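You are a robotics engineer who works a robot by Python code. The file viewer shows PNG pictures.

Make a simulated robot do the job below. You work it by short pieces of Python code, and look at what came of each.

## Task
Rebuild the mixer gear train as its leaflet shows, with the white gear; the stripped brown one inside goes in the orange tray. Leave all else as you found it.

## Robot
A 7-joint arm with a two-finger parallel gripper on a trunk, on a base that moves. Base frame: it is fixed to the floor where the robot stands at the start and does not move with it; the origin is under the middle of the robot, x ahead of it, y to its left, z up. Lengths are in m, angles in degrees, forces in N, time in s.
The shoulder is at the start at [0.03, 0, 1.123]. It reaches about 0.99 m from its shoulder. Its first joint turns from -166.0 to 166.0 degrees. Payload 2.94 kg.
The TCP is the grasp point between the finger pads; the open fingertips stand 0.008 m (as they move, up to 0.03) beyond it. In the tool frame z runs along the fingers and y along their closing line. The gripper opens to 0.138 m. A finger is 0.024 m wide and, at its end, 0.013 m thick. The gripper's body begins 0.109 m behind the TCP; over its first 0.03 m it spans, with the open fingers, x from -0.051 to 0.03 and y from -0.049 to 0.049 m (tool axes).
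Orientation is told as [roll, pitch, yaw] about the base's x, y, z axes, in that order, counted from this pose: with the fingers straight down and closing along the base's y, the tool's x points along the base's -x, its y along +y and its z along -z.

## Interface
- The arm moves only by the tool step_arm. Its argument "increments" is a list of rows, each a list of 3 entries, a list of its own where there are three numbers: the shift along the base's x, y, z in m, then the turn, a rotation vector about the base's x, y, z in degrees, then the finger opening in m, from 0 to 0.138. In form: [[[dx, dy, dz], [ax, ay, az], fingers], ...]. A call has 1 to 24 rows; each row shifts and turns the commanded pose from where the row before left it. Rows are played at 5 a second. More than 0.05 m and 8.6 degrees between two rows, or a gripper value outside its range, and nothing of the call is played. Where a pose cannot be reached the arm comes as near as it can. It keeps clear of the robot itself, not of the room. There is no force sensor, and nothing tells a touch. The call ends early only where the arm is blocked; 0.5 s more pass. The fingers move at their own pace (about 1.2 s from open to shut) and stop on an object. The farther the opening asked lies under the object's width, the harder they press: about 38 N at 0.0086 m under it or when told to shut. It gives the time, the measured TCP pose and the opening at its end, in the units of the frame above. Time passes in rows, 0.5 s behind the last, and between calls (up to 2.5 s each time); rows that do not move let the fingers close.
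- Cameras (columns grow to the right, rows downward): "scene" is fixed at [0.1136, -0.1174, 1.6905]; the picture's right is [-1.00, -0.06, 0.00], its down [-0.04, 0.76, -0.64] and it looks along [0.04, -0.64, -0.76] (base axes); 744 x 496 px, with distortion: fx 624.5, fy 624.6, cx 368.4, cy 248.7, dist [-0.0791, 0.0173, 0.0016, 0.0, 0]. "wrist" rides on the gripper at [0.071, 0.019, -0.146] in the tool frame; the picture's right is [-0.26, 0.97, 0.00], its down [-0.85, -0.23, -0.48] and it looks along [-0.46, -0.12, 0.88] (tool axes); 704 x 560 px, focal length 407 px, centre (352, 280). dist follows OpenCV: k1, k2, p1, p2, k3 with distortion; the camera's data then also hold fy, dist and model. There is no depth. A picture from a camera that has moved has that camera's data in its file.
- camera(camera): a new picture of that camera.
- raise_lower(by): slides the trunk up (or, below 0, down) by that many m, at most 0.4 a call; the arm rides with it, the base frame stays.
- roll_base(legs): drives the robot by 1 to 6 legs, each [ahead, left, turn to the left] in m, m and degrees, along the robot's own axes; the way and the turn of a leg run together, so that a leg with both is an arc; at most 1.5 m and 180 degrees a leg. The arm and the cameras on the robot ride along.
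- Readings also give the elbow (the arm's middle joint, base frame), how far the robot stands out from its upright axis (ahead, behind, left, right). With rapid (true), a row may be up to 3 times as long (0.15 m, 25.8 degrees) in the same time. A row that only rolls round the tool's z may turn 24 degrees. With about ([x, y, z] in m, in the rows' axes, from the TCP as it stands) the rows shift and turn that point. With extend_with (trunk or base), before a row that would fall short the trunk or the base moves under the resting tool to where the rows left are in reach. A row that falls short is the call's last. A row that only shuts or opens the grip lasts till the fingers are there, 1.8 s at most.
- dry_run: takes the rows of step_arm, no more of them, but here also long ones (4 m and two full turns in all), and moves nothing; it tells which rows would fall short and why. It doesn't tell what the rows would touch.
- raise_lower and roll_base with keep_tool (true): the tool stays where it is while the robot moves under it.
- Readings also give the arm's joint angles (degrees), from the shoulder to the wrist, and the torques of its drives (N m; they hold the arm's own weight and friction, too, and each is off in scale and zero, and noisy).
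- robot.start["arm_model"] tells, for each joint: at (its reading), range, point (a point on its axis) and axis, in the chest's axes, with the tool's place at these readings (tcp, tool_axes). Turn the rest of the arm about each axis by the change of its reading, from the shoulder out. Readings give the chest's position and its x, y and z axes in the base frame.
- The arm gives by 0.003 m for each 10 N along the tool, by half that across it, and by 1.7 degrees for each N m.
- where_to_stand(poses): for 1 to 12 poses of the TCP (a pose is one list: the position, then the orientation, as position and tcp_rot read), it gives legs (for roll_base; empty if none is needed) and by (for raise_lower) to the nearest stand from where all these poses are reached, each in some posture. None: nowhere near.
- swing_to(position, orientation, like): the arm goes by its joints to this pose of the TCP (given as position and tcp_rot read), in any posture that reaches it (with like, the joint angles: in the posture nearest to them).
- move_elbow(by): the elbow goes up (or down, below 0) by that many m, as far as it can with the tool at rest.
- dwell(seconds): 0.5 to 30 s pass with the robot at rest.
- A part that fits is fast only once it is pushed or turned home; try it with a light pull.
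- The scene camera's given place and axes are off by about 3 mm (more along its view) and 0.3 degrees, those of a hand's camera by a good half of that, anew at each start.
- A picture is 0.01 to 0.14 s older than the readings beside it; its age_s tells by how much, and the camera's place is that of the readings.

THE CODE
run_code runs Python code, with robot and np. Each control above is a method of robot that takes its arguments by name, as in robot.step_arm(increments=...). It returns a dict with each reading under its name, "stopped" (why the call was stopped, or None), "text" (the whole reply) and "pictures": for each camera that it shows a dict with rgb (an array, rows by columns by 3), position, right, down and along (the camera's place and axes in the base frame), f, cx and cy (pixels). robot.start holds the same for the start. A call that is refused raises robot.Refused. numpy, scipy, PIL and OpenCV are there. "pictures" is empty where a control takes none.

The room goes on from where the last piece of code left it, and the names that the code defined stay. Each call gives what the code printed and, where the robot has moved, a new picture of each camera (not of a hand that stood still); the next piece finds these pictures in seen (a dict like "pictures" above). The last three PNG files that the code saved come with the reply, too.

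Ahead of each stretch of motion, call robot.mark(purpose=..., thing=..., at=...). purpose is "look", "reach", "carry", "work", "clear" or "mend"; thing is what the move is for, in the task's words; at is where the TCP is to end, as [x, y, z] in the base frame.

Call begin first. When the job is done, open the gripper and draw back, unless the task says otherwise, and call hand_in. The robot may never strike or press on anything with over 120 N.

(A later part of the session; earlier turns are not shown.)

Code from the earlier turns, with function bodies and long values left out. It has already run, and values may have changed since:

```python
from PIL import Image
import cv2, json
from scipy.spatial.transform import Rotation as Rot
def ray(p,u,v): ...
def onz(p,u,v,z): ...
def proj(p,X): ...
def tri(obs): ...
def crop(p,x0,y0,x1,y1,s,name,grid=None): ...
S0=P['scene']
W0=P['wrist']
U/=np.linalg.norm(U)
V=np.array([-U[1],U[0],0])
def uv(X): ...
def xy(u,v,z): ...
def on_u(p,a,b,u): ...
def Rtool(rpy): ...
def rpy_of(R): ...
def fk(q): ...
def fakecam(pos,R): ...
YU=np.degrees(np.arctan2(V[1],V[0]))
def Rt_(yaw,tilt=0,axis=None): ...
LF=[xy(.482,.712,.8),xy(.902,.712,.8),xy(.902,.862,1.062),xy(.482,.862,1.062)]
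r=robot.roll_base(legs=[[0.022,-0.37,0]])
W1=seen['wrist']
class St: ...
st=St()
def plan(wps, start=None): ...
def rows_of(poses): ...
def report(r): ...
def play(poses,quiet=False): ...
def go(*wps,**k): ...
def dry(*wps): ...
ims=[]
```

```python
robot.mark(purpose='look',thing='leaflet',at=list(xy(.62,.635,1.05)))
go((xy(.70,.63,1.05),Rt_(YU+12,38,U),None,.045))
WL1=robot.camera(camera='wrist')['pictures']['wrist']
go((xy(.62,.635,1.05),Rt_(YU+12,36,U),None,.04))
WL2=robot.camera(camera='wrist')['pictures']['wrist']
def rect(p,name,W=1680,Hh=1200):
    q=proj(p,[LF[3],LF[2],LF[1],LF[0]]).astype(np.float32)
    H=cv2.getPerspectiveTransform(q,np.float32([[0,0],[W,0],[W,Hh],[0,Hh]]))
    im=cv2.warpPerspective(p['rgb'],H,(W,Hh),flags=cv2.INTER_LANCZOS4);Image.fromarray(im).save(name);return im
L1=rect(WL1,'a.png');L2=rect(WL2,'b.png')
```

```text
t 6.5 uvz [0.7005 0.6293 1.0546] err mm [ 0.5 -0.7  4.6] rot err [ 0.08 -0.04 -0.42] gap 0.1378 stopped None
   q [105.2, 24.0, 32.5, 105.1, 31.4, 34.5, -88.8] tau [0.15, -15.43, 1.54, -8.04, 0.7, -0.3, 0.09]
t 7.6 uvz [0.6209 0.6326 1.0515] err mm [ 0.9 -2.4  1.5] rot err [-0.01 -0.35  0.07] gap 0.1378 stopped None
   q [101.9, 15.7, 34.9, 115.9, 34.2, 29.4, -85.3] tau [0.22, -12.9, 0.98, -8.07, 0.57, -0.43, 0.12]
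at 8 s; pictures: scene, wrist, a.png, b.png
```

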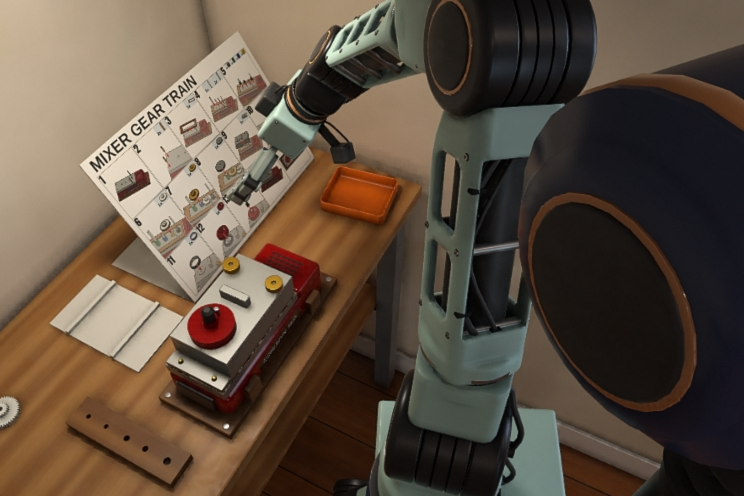

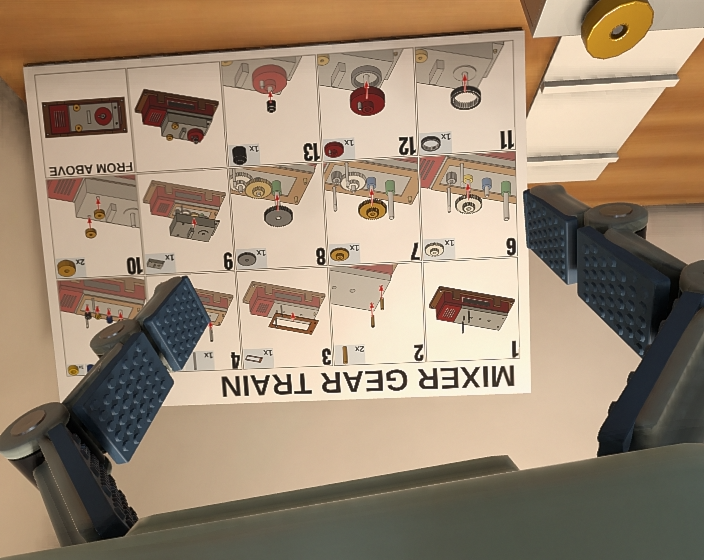

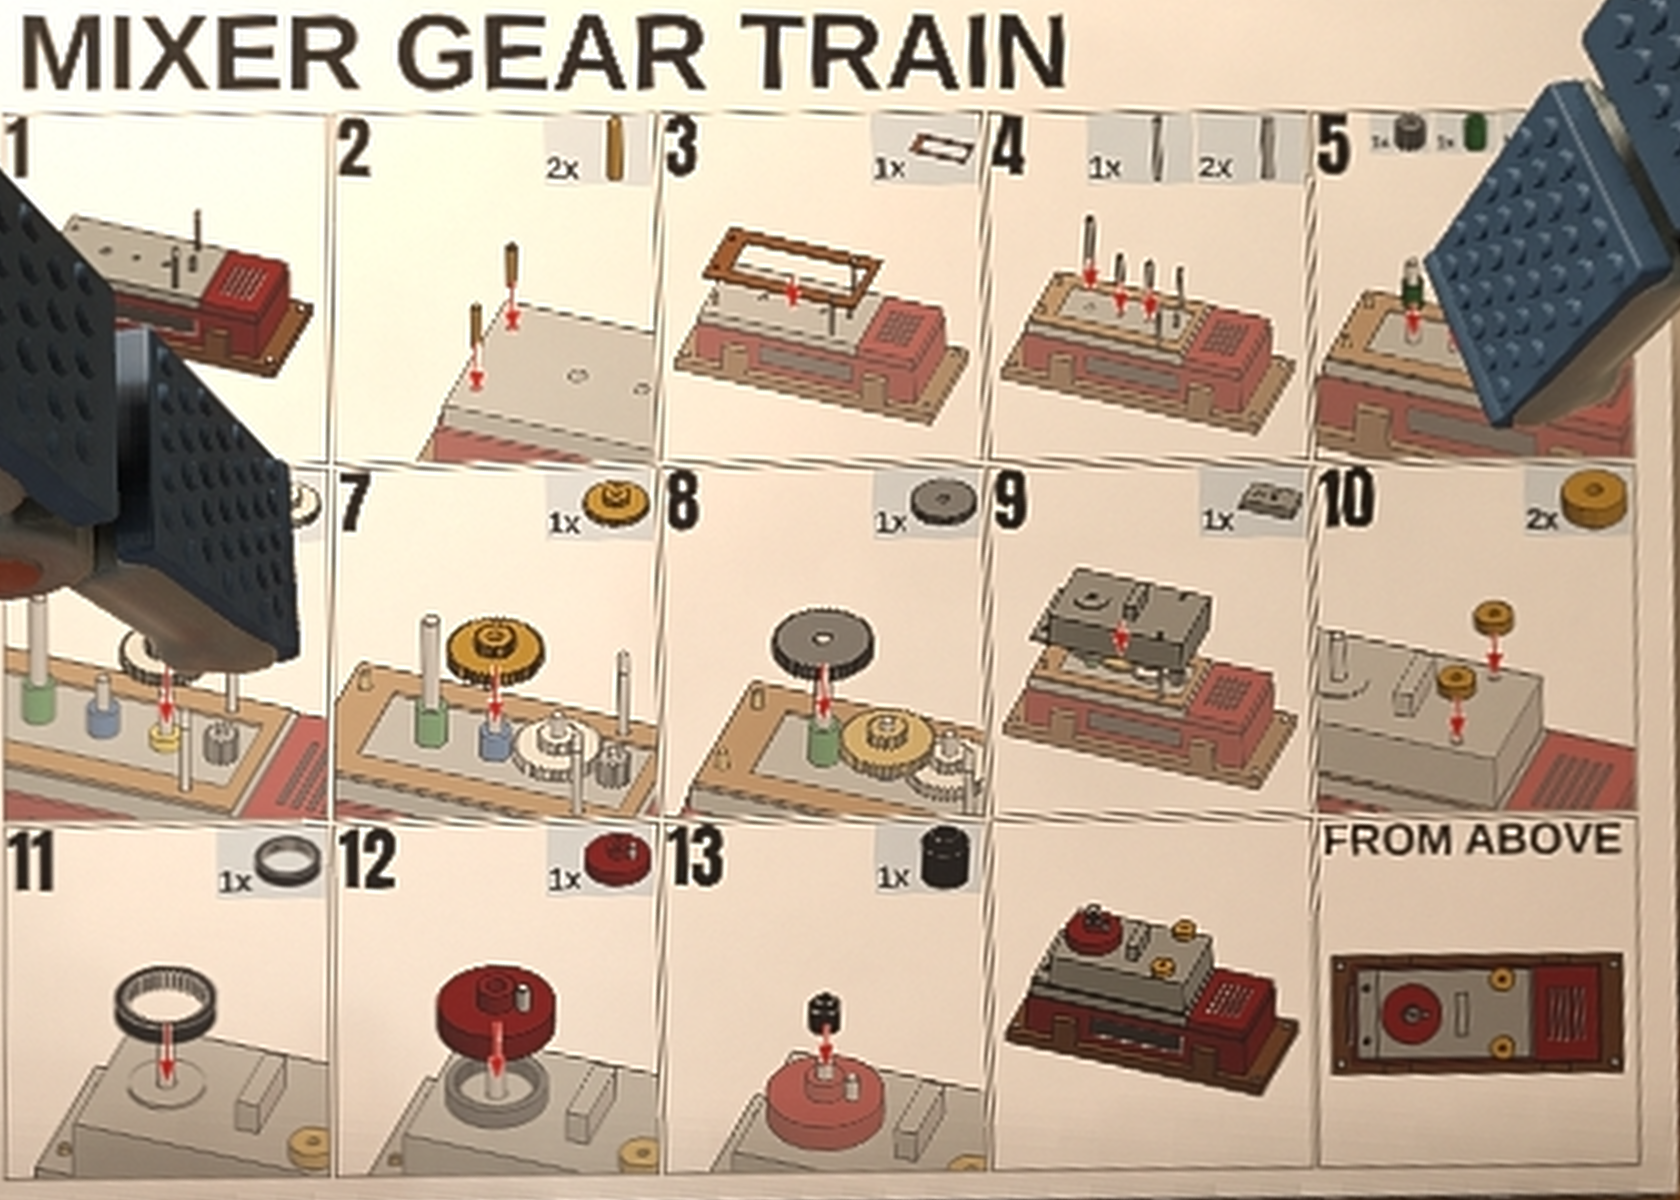

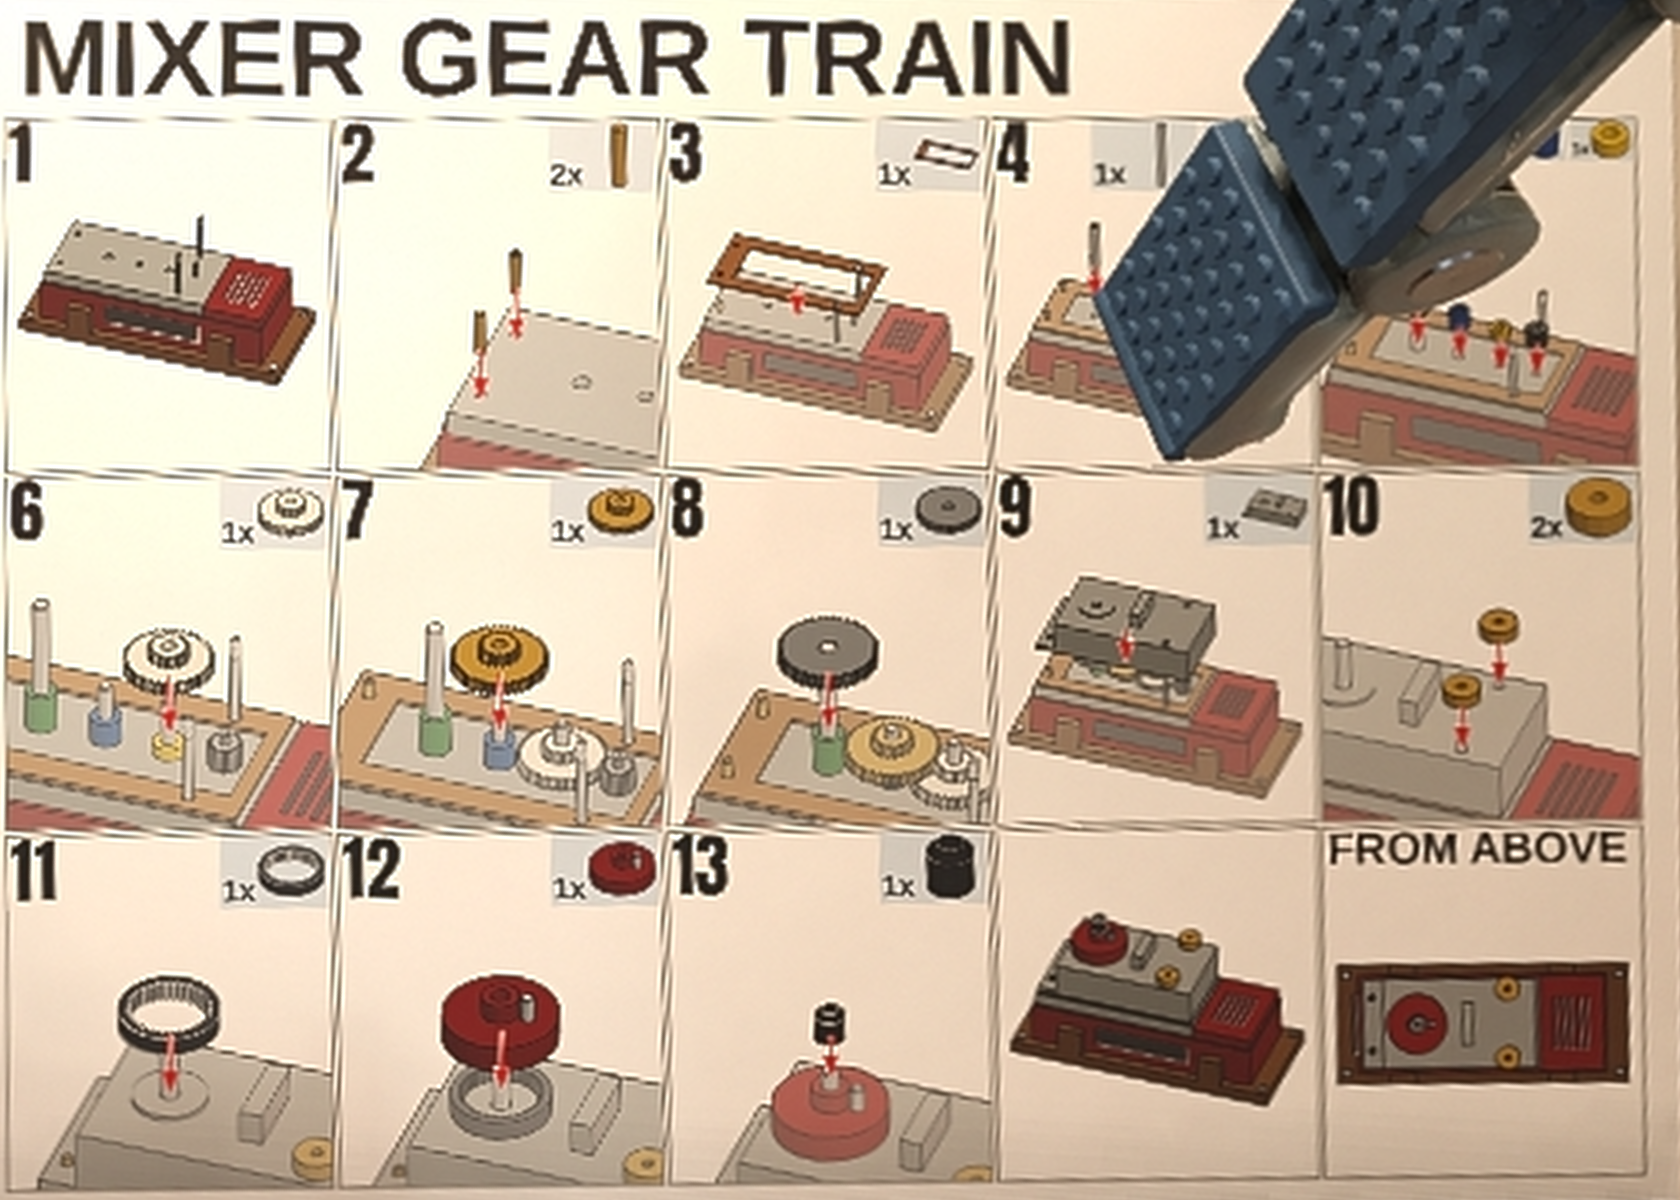

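```python
def look(cam='wrist'):
    r=robot.camera(camera=cam);st.cam=r
    return r['pictures'][cam]
WL3=look();print(st.cam['text'])
print(WL2['position'],WL3['position'],seen['wrist']['position'])
crop(S0,150,230,350,450,6,'a.png')
Image.fromarray(L2[820:1200,0:1000]).resize((2000,760),Image.LANCZOS).save('b.png')
```

```text
taken
[ 0.1973 -0.7607  1.1257] [ 0.1973 -0.7607  1.1257] [ 0.1973 -0.7607  1.1257]
at 8 s; pictures: a.png, b.png
```

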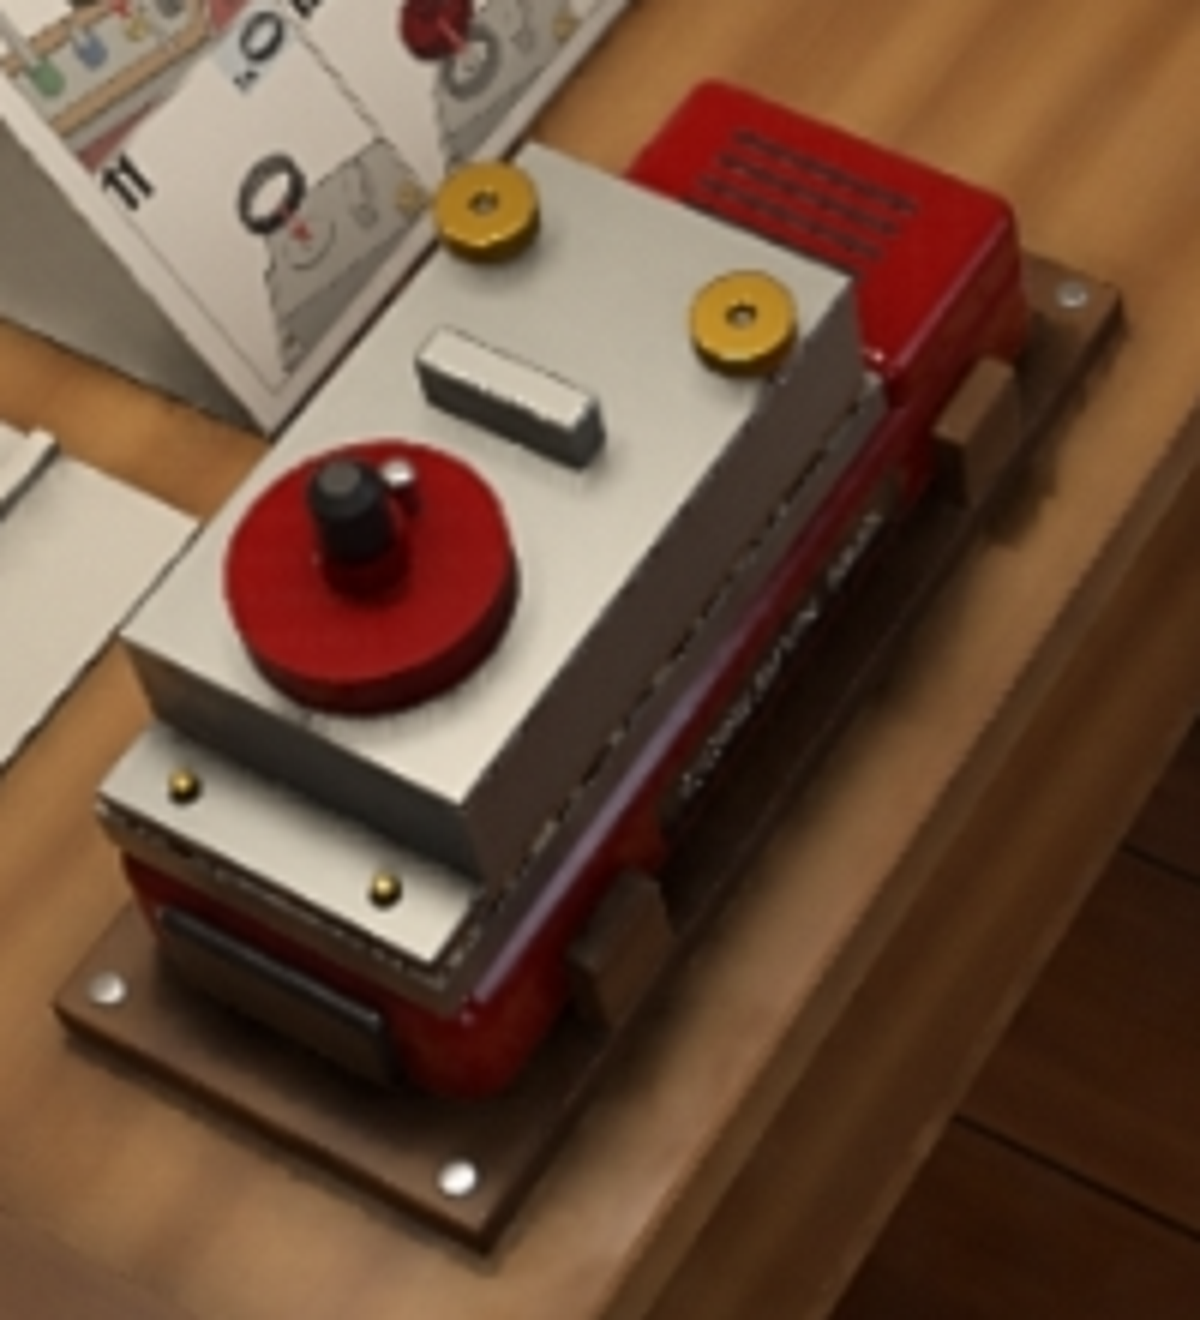

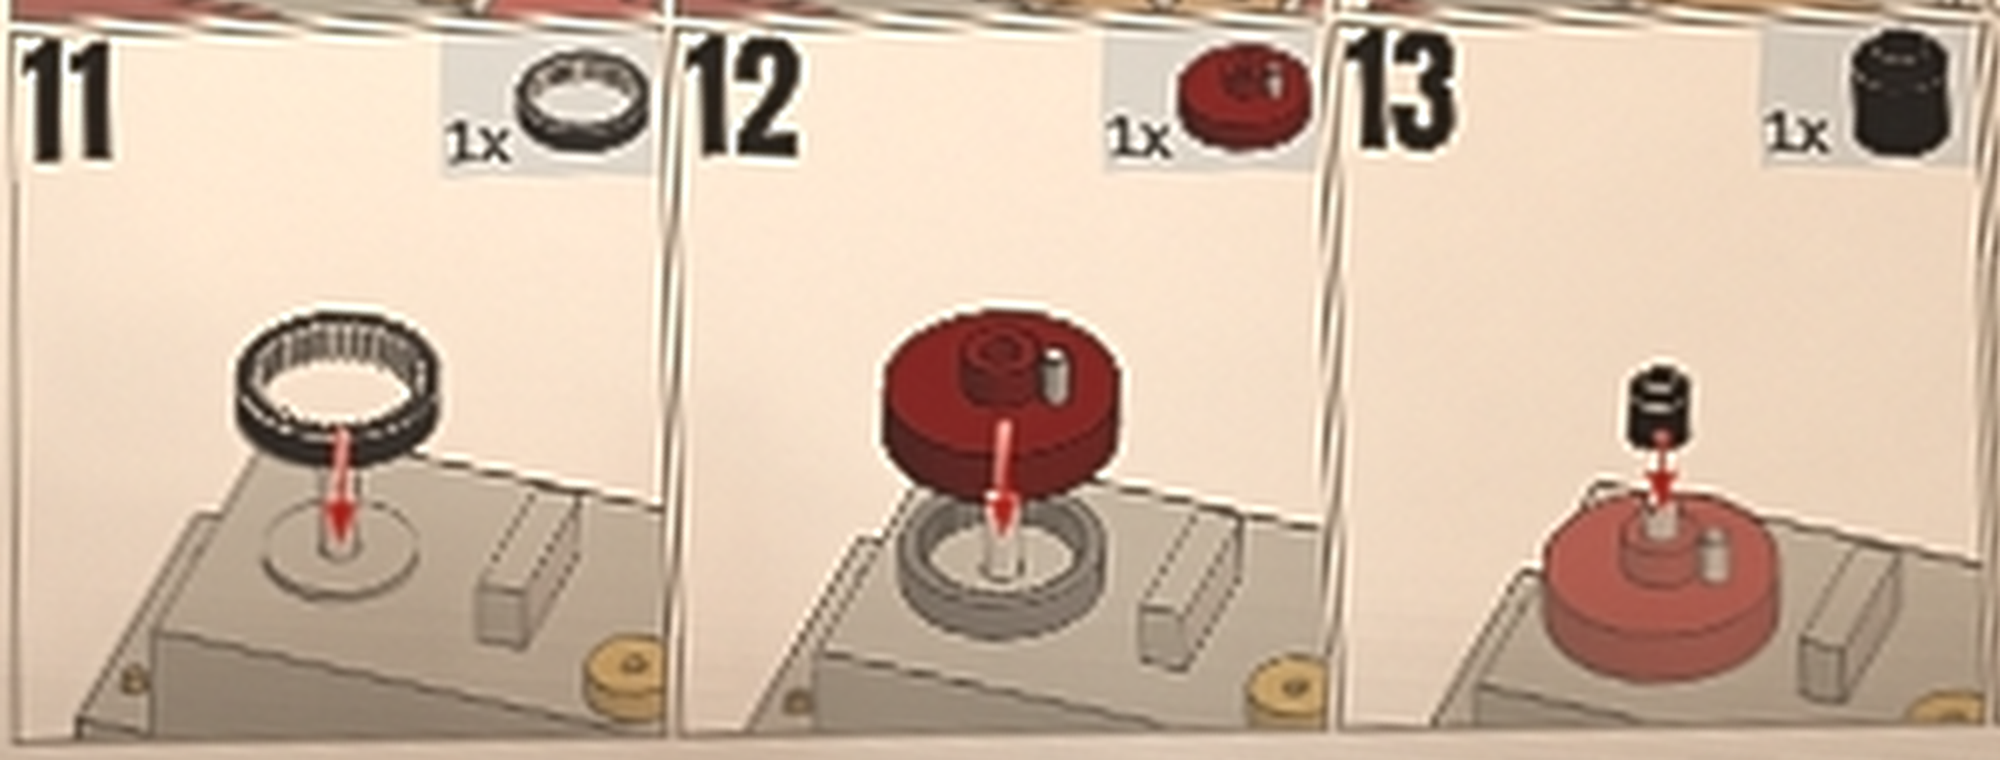

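```python
X,e=tri([(S0,230.2,263.5),(WL2,619.5,33)]);print(uv(X),e)
crop(WL2,500,0,704,200,5,'a.png')
YW=YU+90
RW=Rt_(YW);RU=Rt_(YU)
for c,d in [((.47,.59,1.07),Rt_(YU+55,14,U)),((.40,.578,1.05),RW)]:
    cm=fakecam(xy(*c),d);print(proj(cm,[xy(.398,.578,.98),xy(.5,.616,.94),xy(.5,.537,.94),xy(.33,.578,.89)]))
ps=plan([(xy(.47,.59,1.07),Rt_(YU+55,14,U),.09),(xy(.40,.578,1.05),RW,.06)]);print(len(ps))
print(robot.dry_run(increments=rows_of(ps))['text'])
```

```text
[0.4955 0.6118 0.9482] [0.0004 0.0004]
[[478.6473 235.149 ]
 [323.3954 145.4622]
 [406.4736  40.6273]
 [525.0077 224.9924]]
[[353.4879 214.5121]
 [235.2551  33.2142]
 [377.7143 -14.4113]
 [374.779  253.8214]]
12
every row is in reach
at 8 s; pictures: scene, wrist, a.png
```

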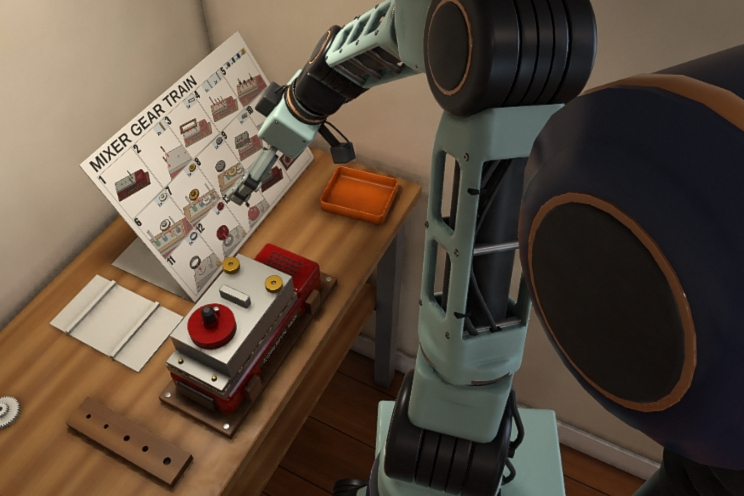

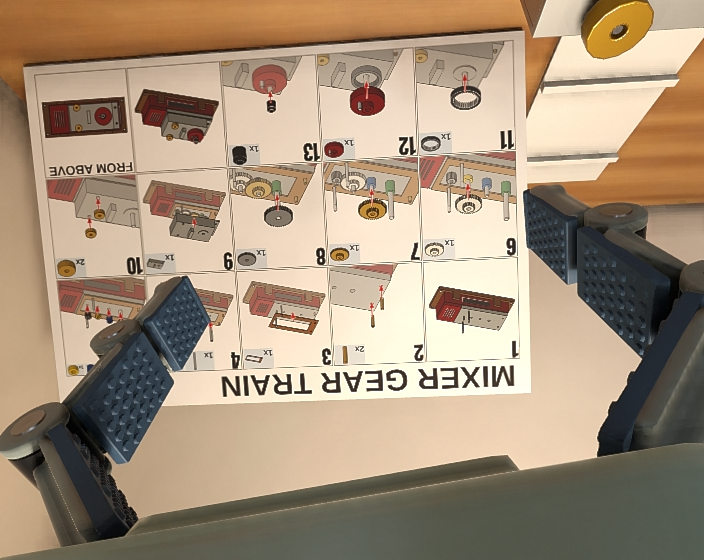

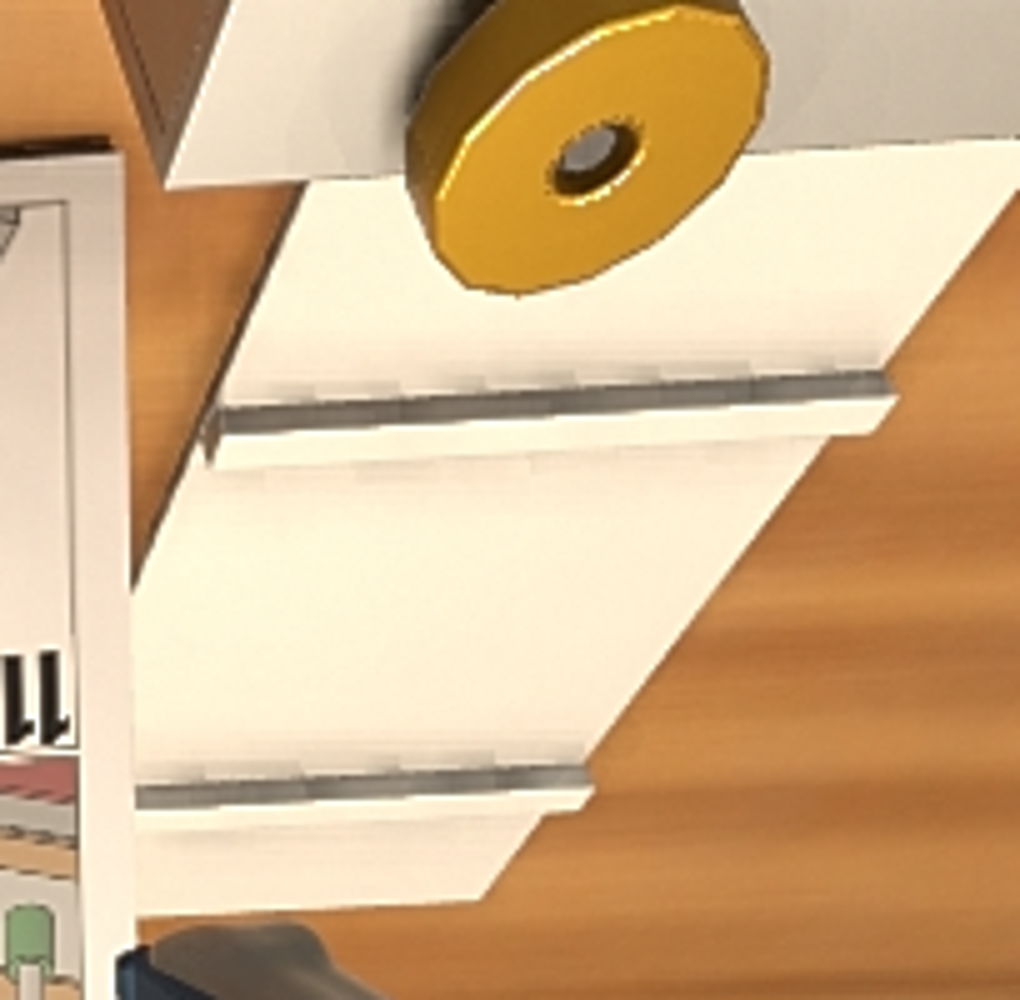

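```python
robot.mark(purpose='reach',thing='black cap',at=list(xy(.395,.574,1.06)))
go((xy(.49,.59,1.07),Rt_(YU+40,14,U),.12))
A1=look();Image.fromarray(A1['rgb']).save('a.png')
go((xy(.395,.574,1.06),RW,.07))
A2=look()
```

```text
t 9.1 uvz [0.4883 0.5883 1.0713] err mm [-1.7 -1.7  1.3] rot err [-0.22 -0.18 -0.13] gap 0.1205 stopped None
   q [85.4, 2.9, 35.1, 117.7, 5.9, 47.7, -70.3] tau [0.99, -9.37, -0.13, -8.17, 0.35, -0.46, 0.04]
t 11.0 uvz [0.3957 0.5734 1.0616] err mm [ 0.7 -0.6  1.6] rot err [-0.4  -0.1  -0.18] gap 0.0702 stopped None
   q [79.8, 7.2, 47.7, 115.0, -6.2, 60.5, -95.3] tau [0.68, -9.18, 0.14, -7.89, 0.21, 0.14, 0.05]
at 11 s; pictures: scene, wrist, a.png
```

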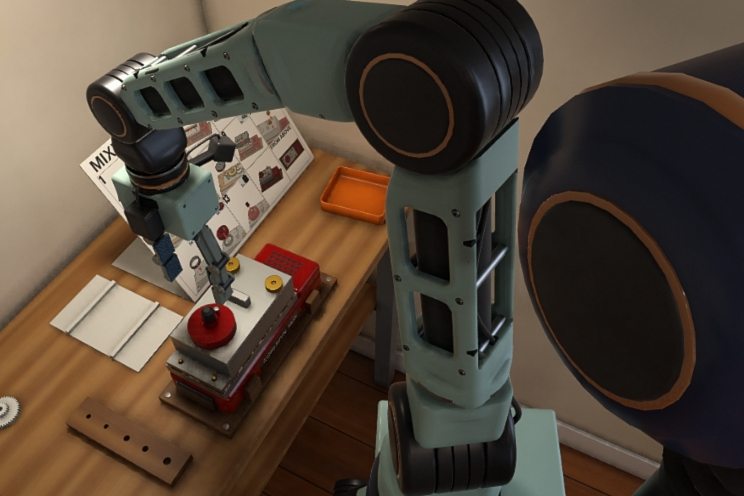

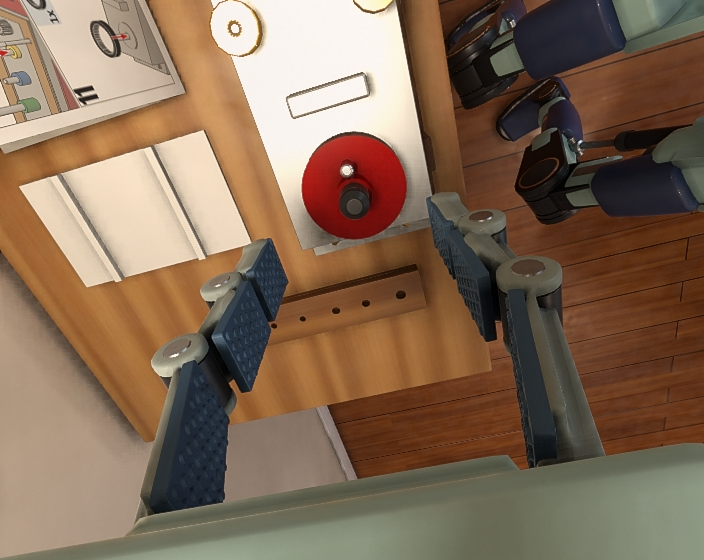

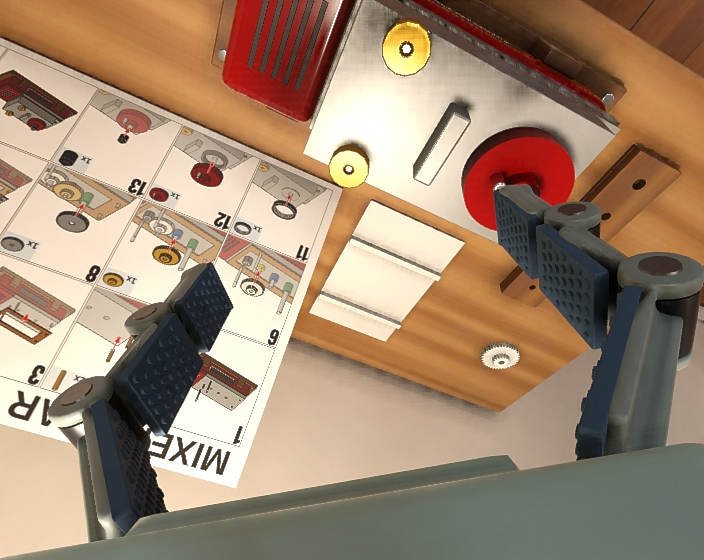

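```python
from PIL import ImageDraw
def crop(p,x0,y0,x1,y1,s,name=None,marks=(),curves=(),gamma=1.0,step=20):
    a=p['rgb'][y0:y1,x0:x1]
    if gamma!=1: a=(255*(a/255.)**gamma).astype(np.uint8)
    im=Image.fromarray(a).resize(((x1-x0)*s,(y1-y0)*s),Image.BICUBIC);d=ImageDraw.Draw(im)
    T=lambda q:((q[0]-x0+.5)*s,(q[1]-y0+.5)*s)
    for x in range(-(-x0//step)*step,x1,step):
        X=T((x,0))[0];d.line([X,0,X,8],fill=(0,255,255));d.text((X+2,8),str(x),fill=(0,255,255))
    for y in range(-(-y0//step)*step,y1,step):
        Y=T((0,y))[1];d.line([0,Y,8,Y],fill=(0,255,255));d.text((10,Y-5),str(y),fill=(0,255,255))
    for q in marks:
        X,Y=T(q);d.line([X-6,Y,X+6,Y],fill=(0,255,0));d.line([X,Y-6,X,Y+6],fill=(0,255,0))
    for c in curves:
        for q in c:
            X,Y=T(q);d.ellipse([X-.8,Y-.8,X+.8,Y+.8],fill=(0,255,0))
    if name: im.save(name)
    return im
crop(A2,200,0,480,280,5,'a.png',gamma=.8)
crop(A1,290,0,640,250,5,'b.png',gamma=.8)
```

```text
at 11 s; pictures: a.png, b.png
```

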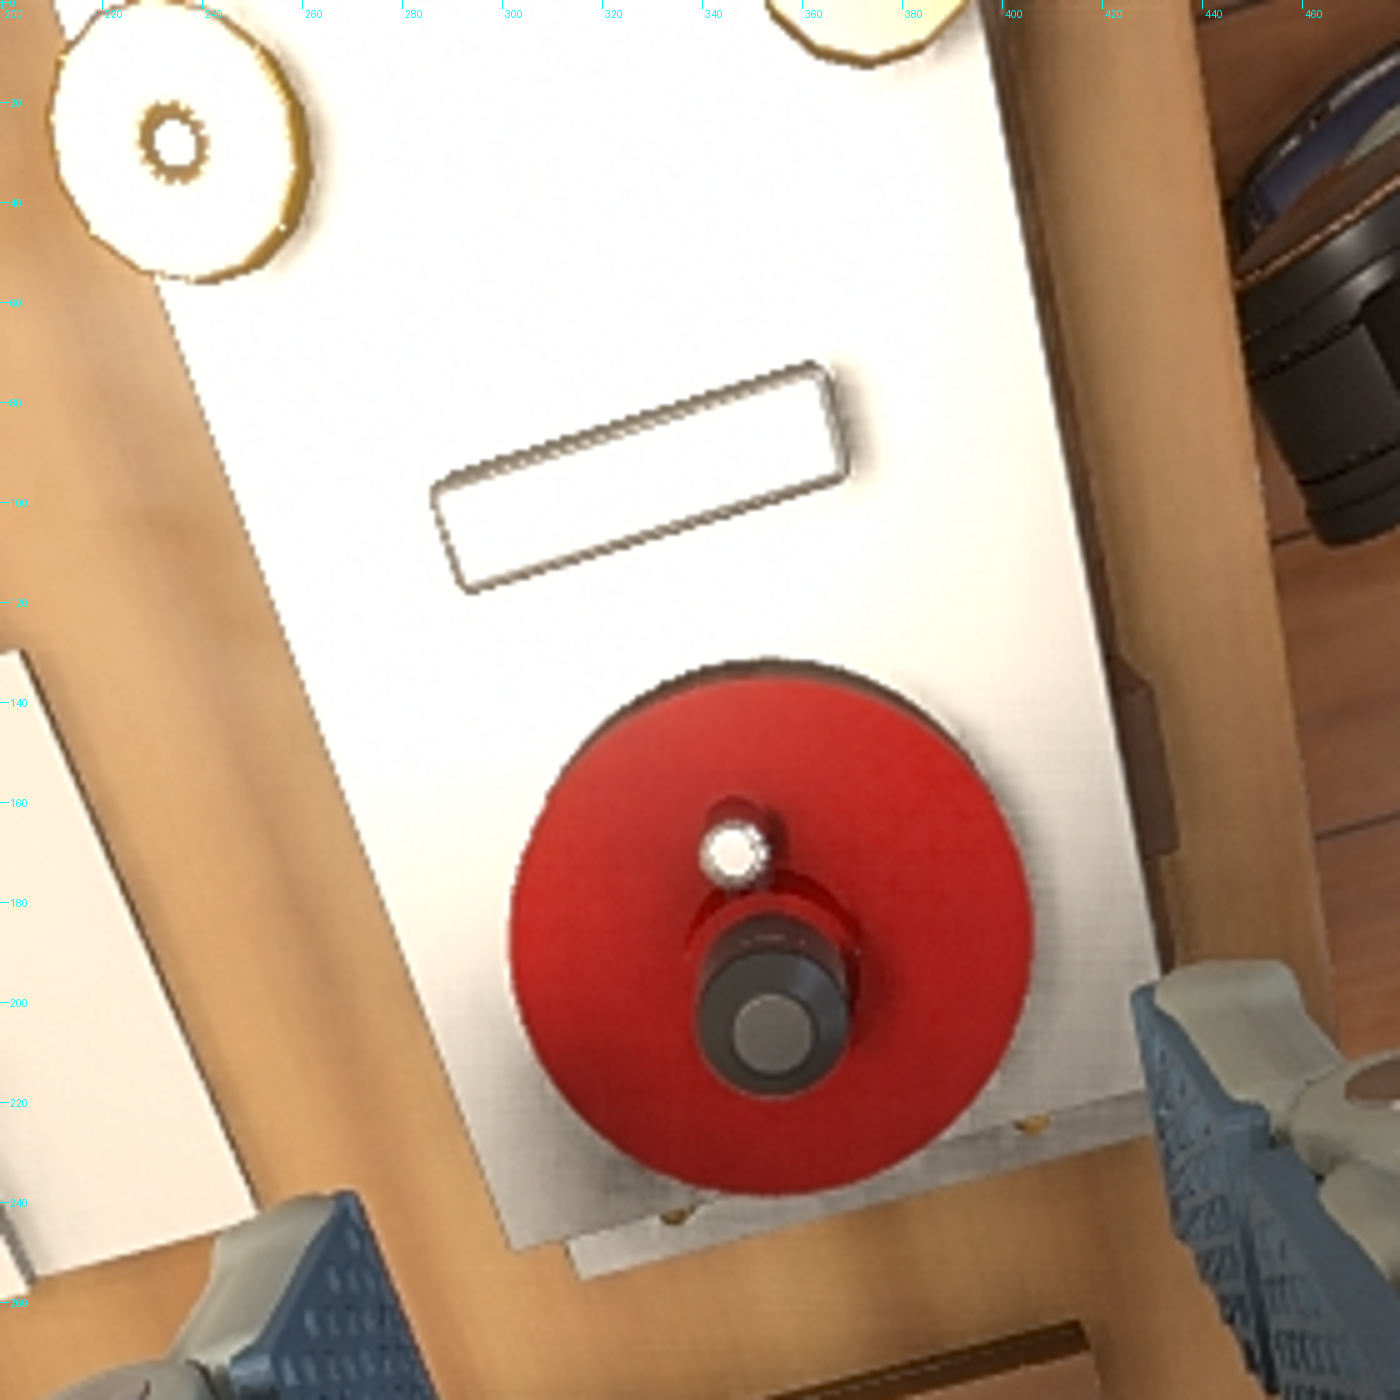

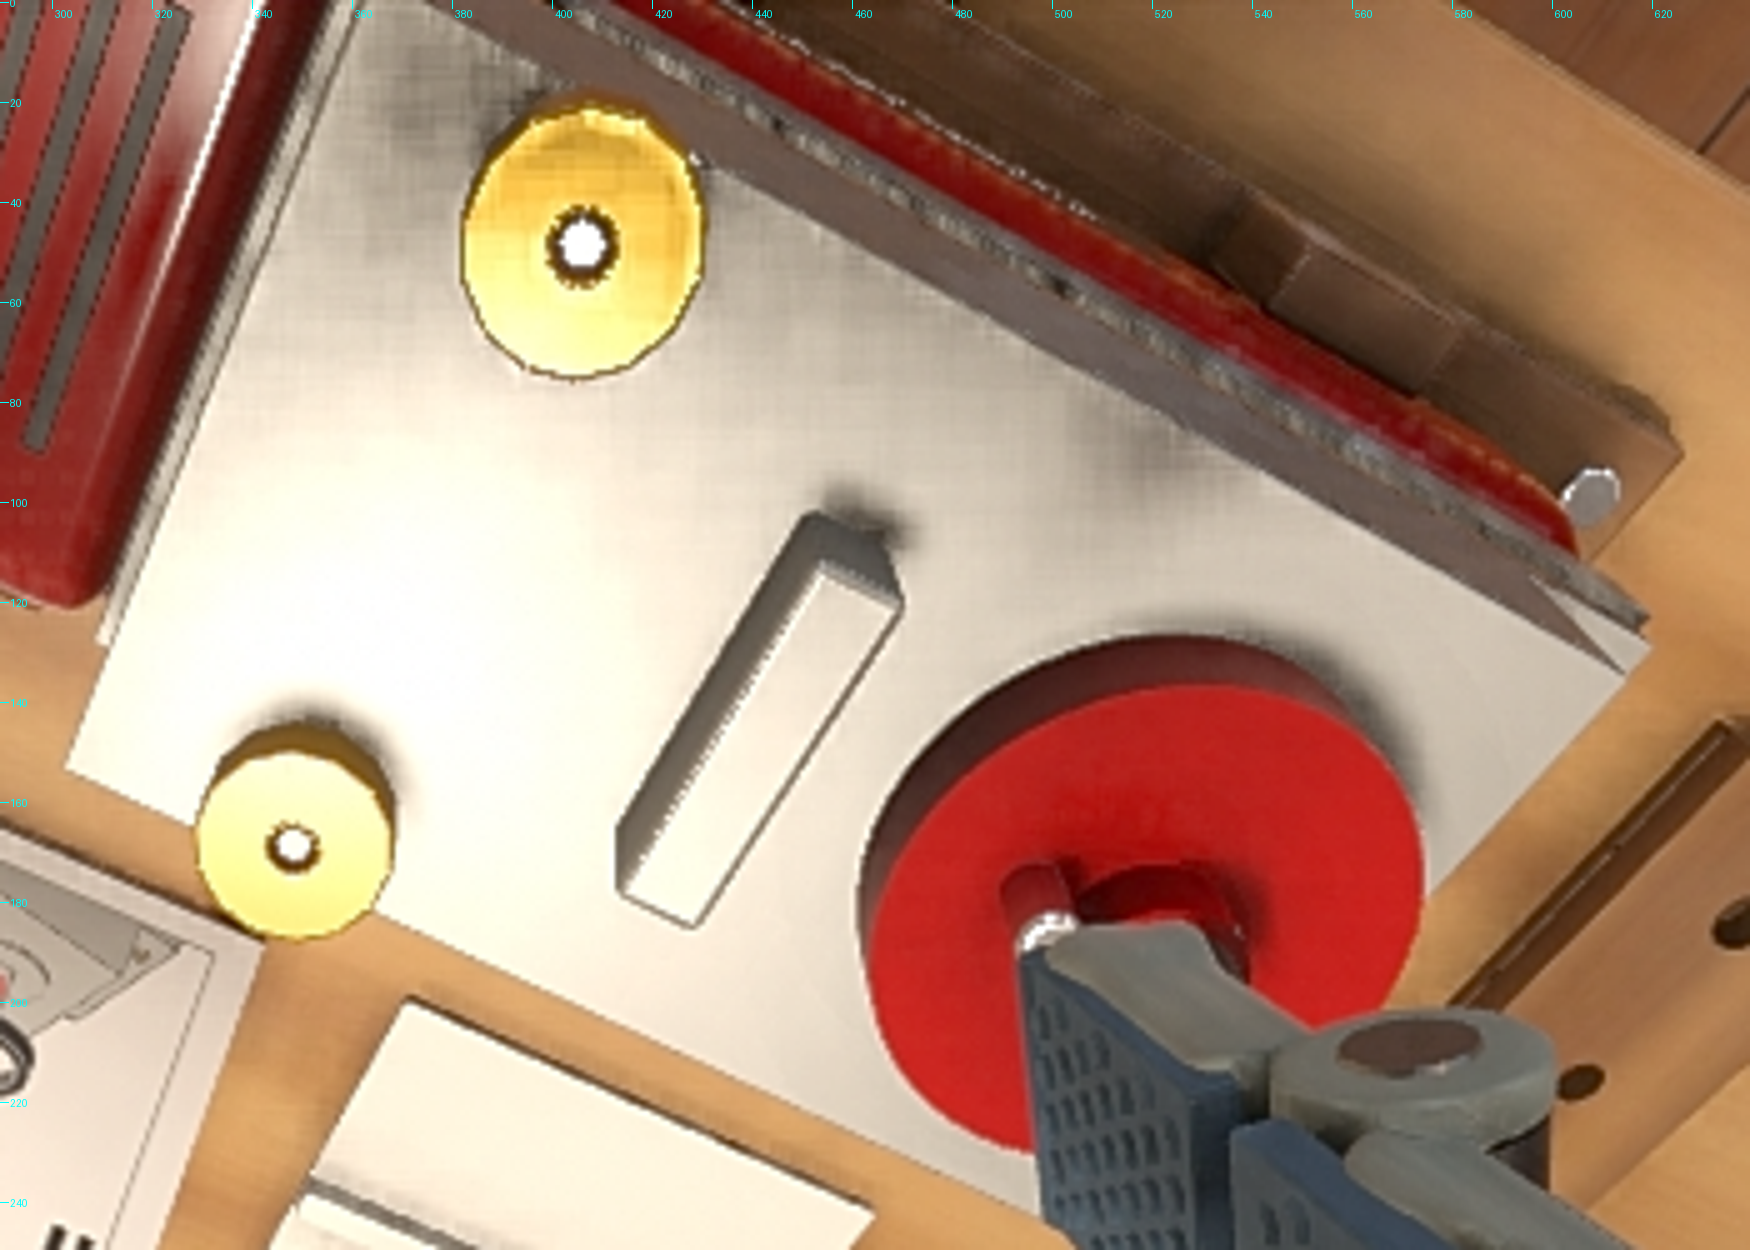

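```python
from scipy.optimize import least_squares
def px(x0,y0,s): return lambda X,Y:(x0+X/s-.5,y0+Y/s-.5)
VIEWS={'S0':S0,'A1':A1,'A2':A2,'WL2':WL2,'WL1':WL1,'W0':W0,'W1':W1}
OBS=[]
def add(view,f,**k):
    for n,q in k.items(): OBS.append((view,n,f(*q) if f else q))
add('A2',px(200,0,5),nutF=(173,142),hFp=(435,492),hNp=(822,372),hNm=(846,477),hFm=(468,592),pin=(734,854),cap=(772,1033),cFm=(513,1250),fFm=(581,1281),mNp=(21,650))
add('A1',px(290,0,5),nutN=(582,246),nutF=(294,847),cFp=(65,768),cNm=(1625,673),fNm=(1651,648),hFp=(622,893),hNp=(822,562),hNm=(903,603),hFm=(694,928),sNm=(1592,497),mNp=(408,1000),mNm=(874,1216),rk5=(1735,930),rk4=(1582,1082))
add('WL2',px(500,0,5),nutF=(597,160),cFp=(166,189),mFm=(483,899))
add('S0',px(150,230,6),nutF=(484,203),nutN=(741,315),cFp=(530,142),cNp=(853,278),cNm=(461,803),cFm=(120,635),fFm=(100,793),fNm=(433,962),cap=(344,483),pin=(398,473),sNm=(457,1178),sNp=(1071,294),mNp=(197,523))
add('S0',px(0,230,4),mFp=(388,179),mFm=(199,374),mNm=(555,568),rk5=(668,924),rk4=(580,875),rk3=(507,832),rk2=(424,785),rk1=(354,745))
add('W0',px(0,360,3),sNp=(525,236),sNm=(1145,298))
crop(A2,10,120,440,380,4,'a.png')
crop(A1,290,220,560,420,6,'b.png')
```

```text
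at 11 s; pictures: a.png, b.png
```

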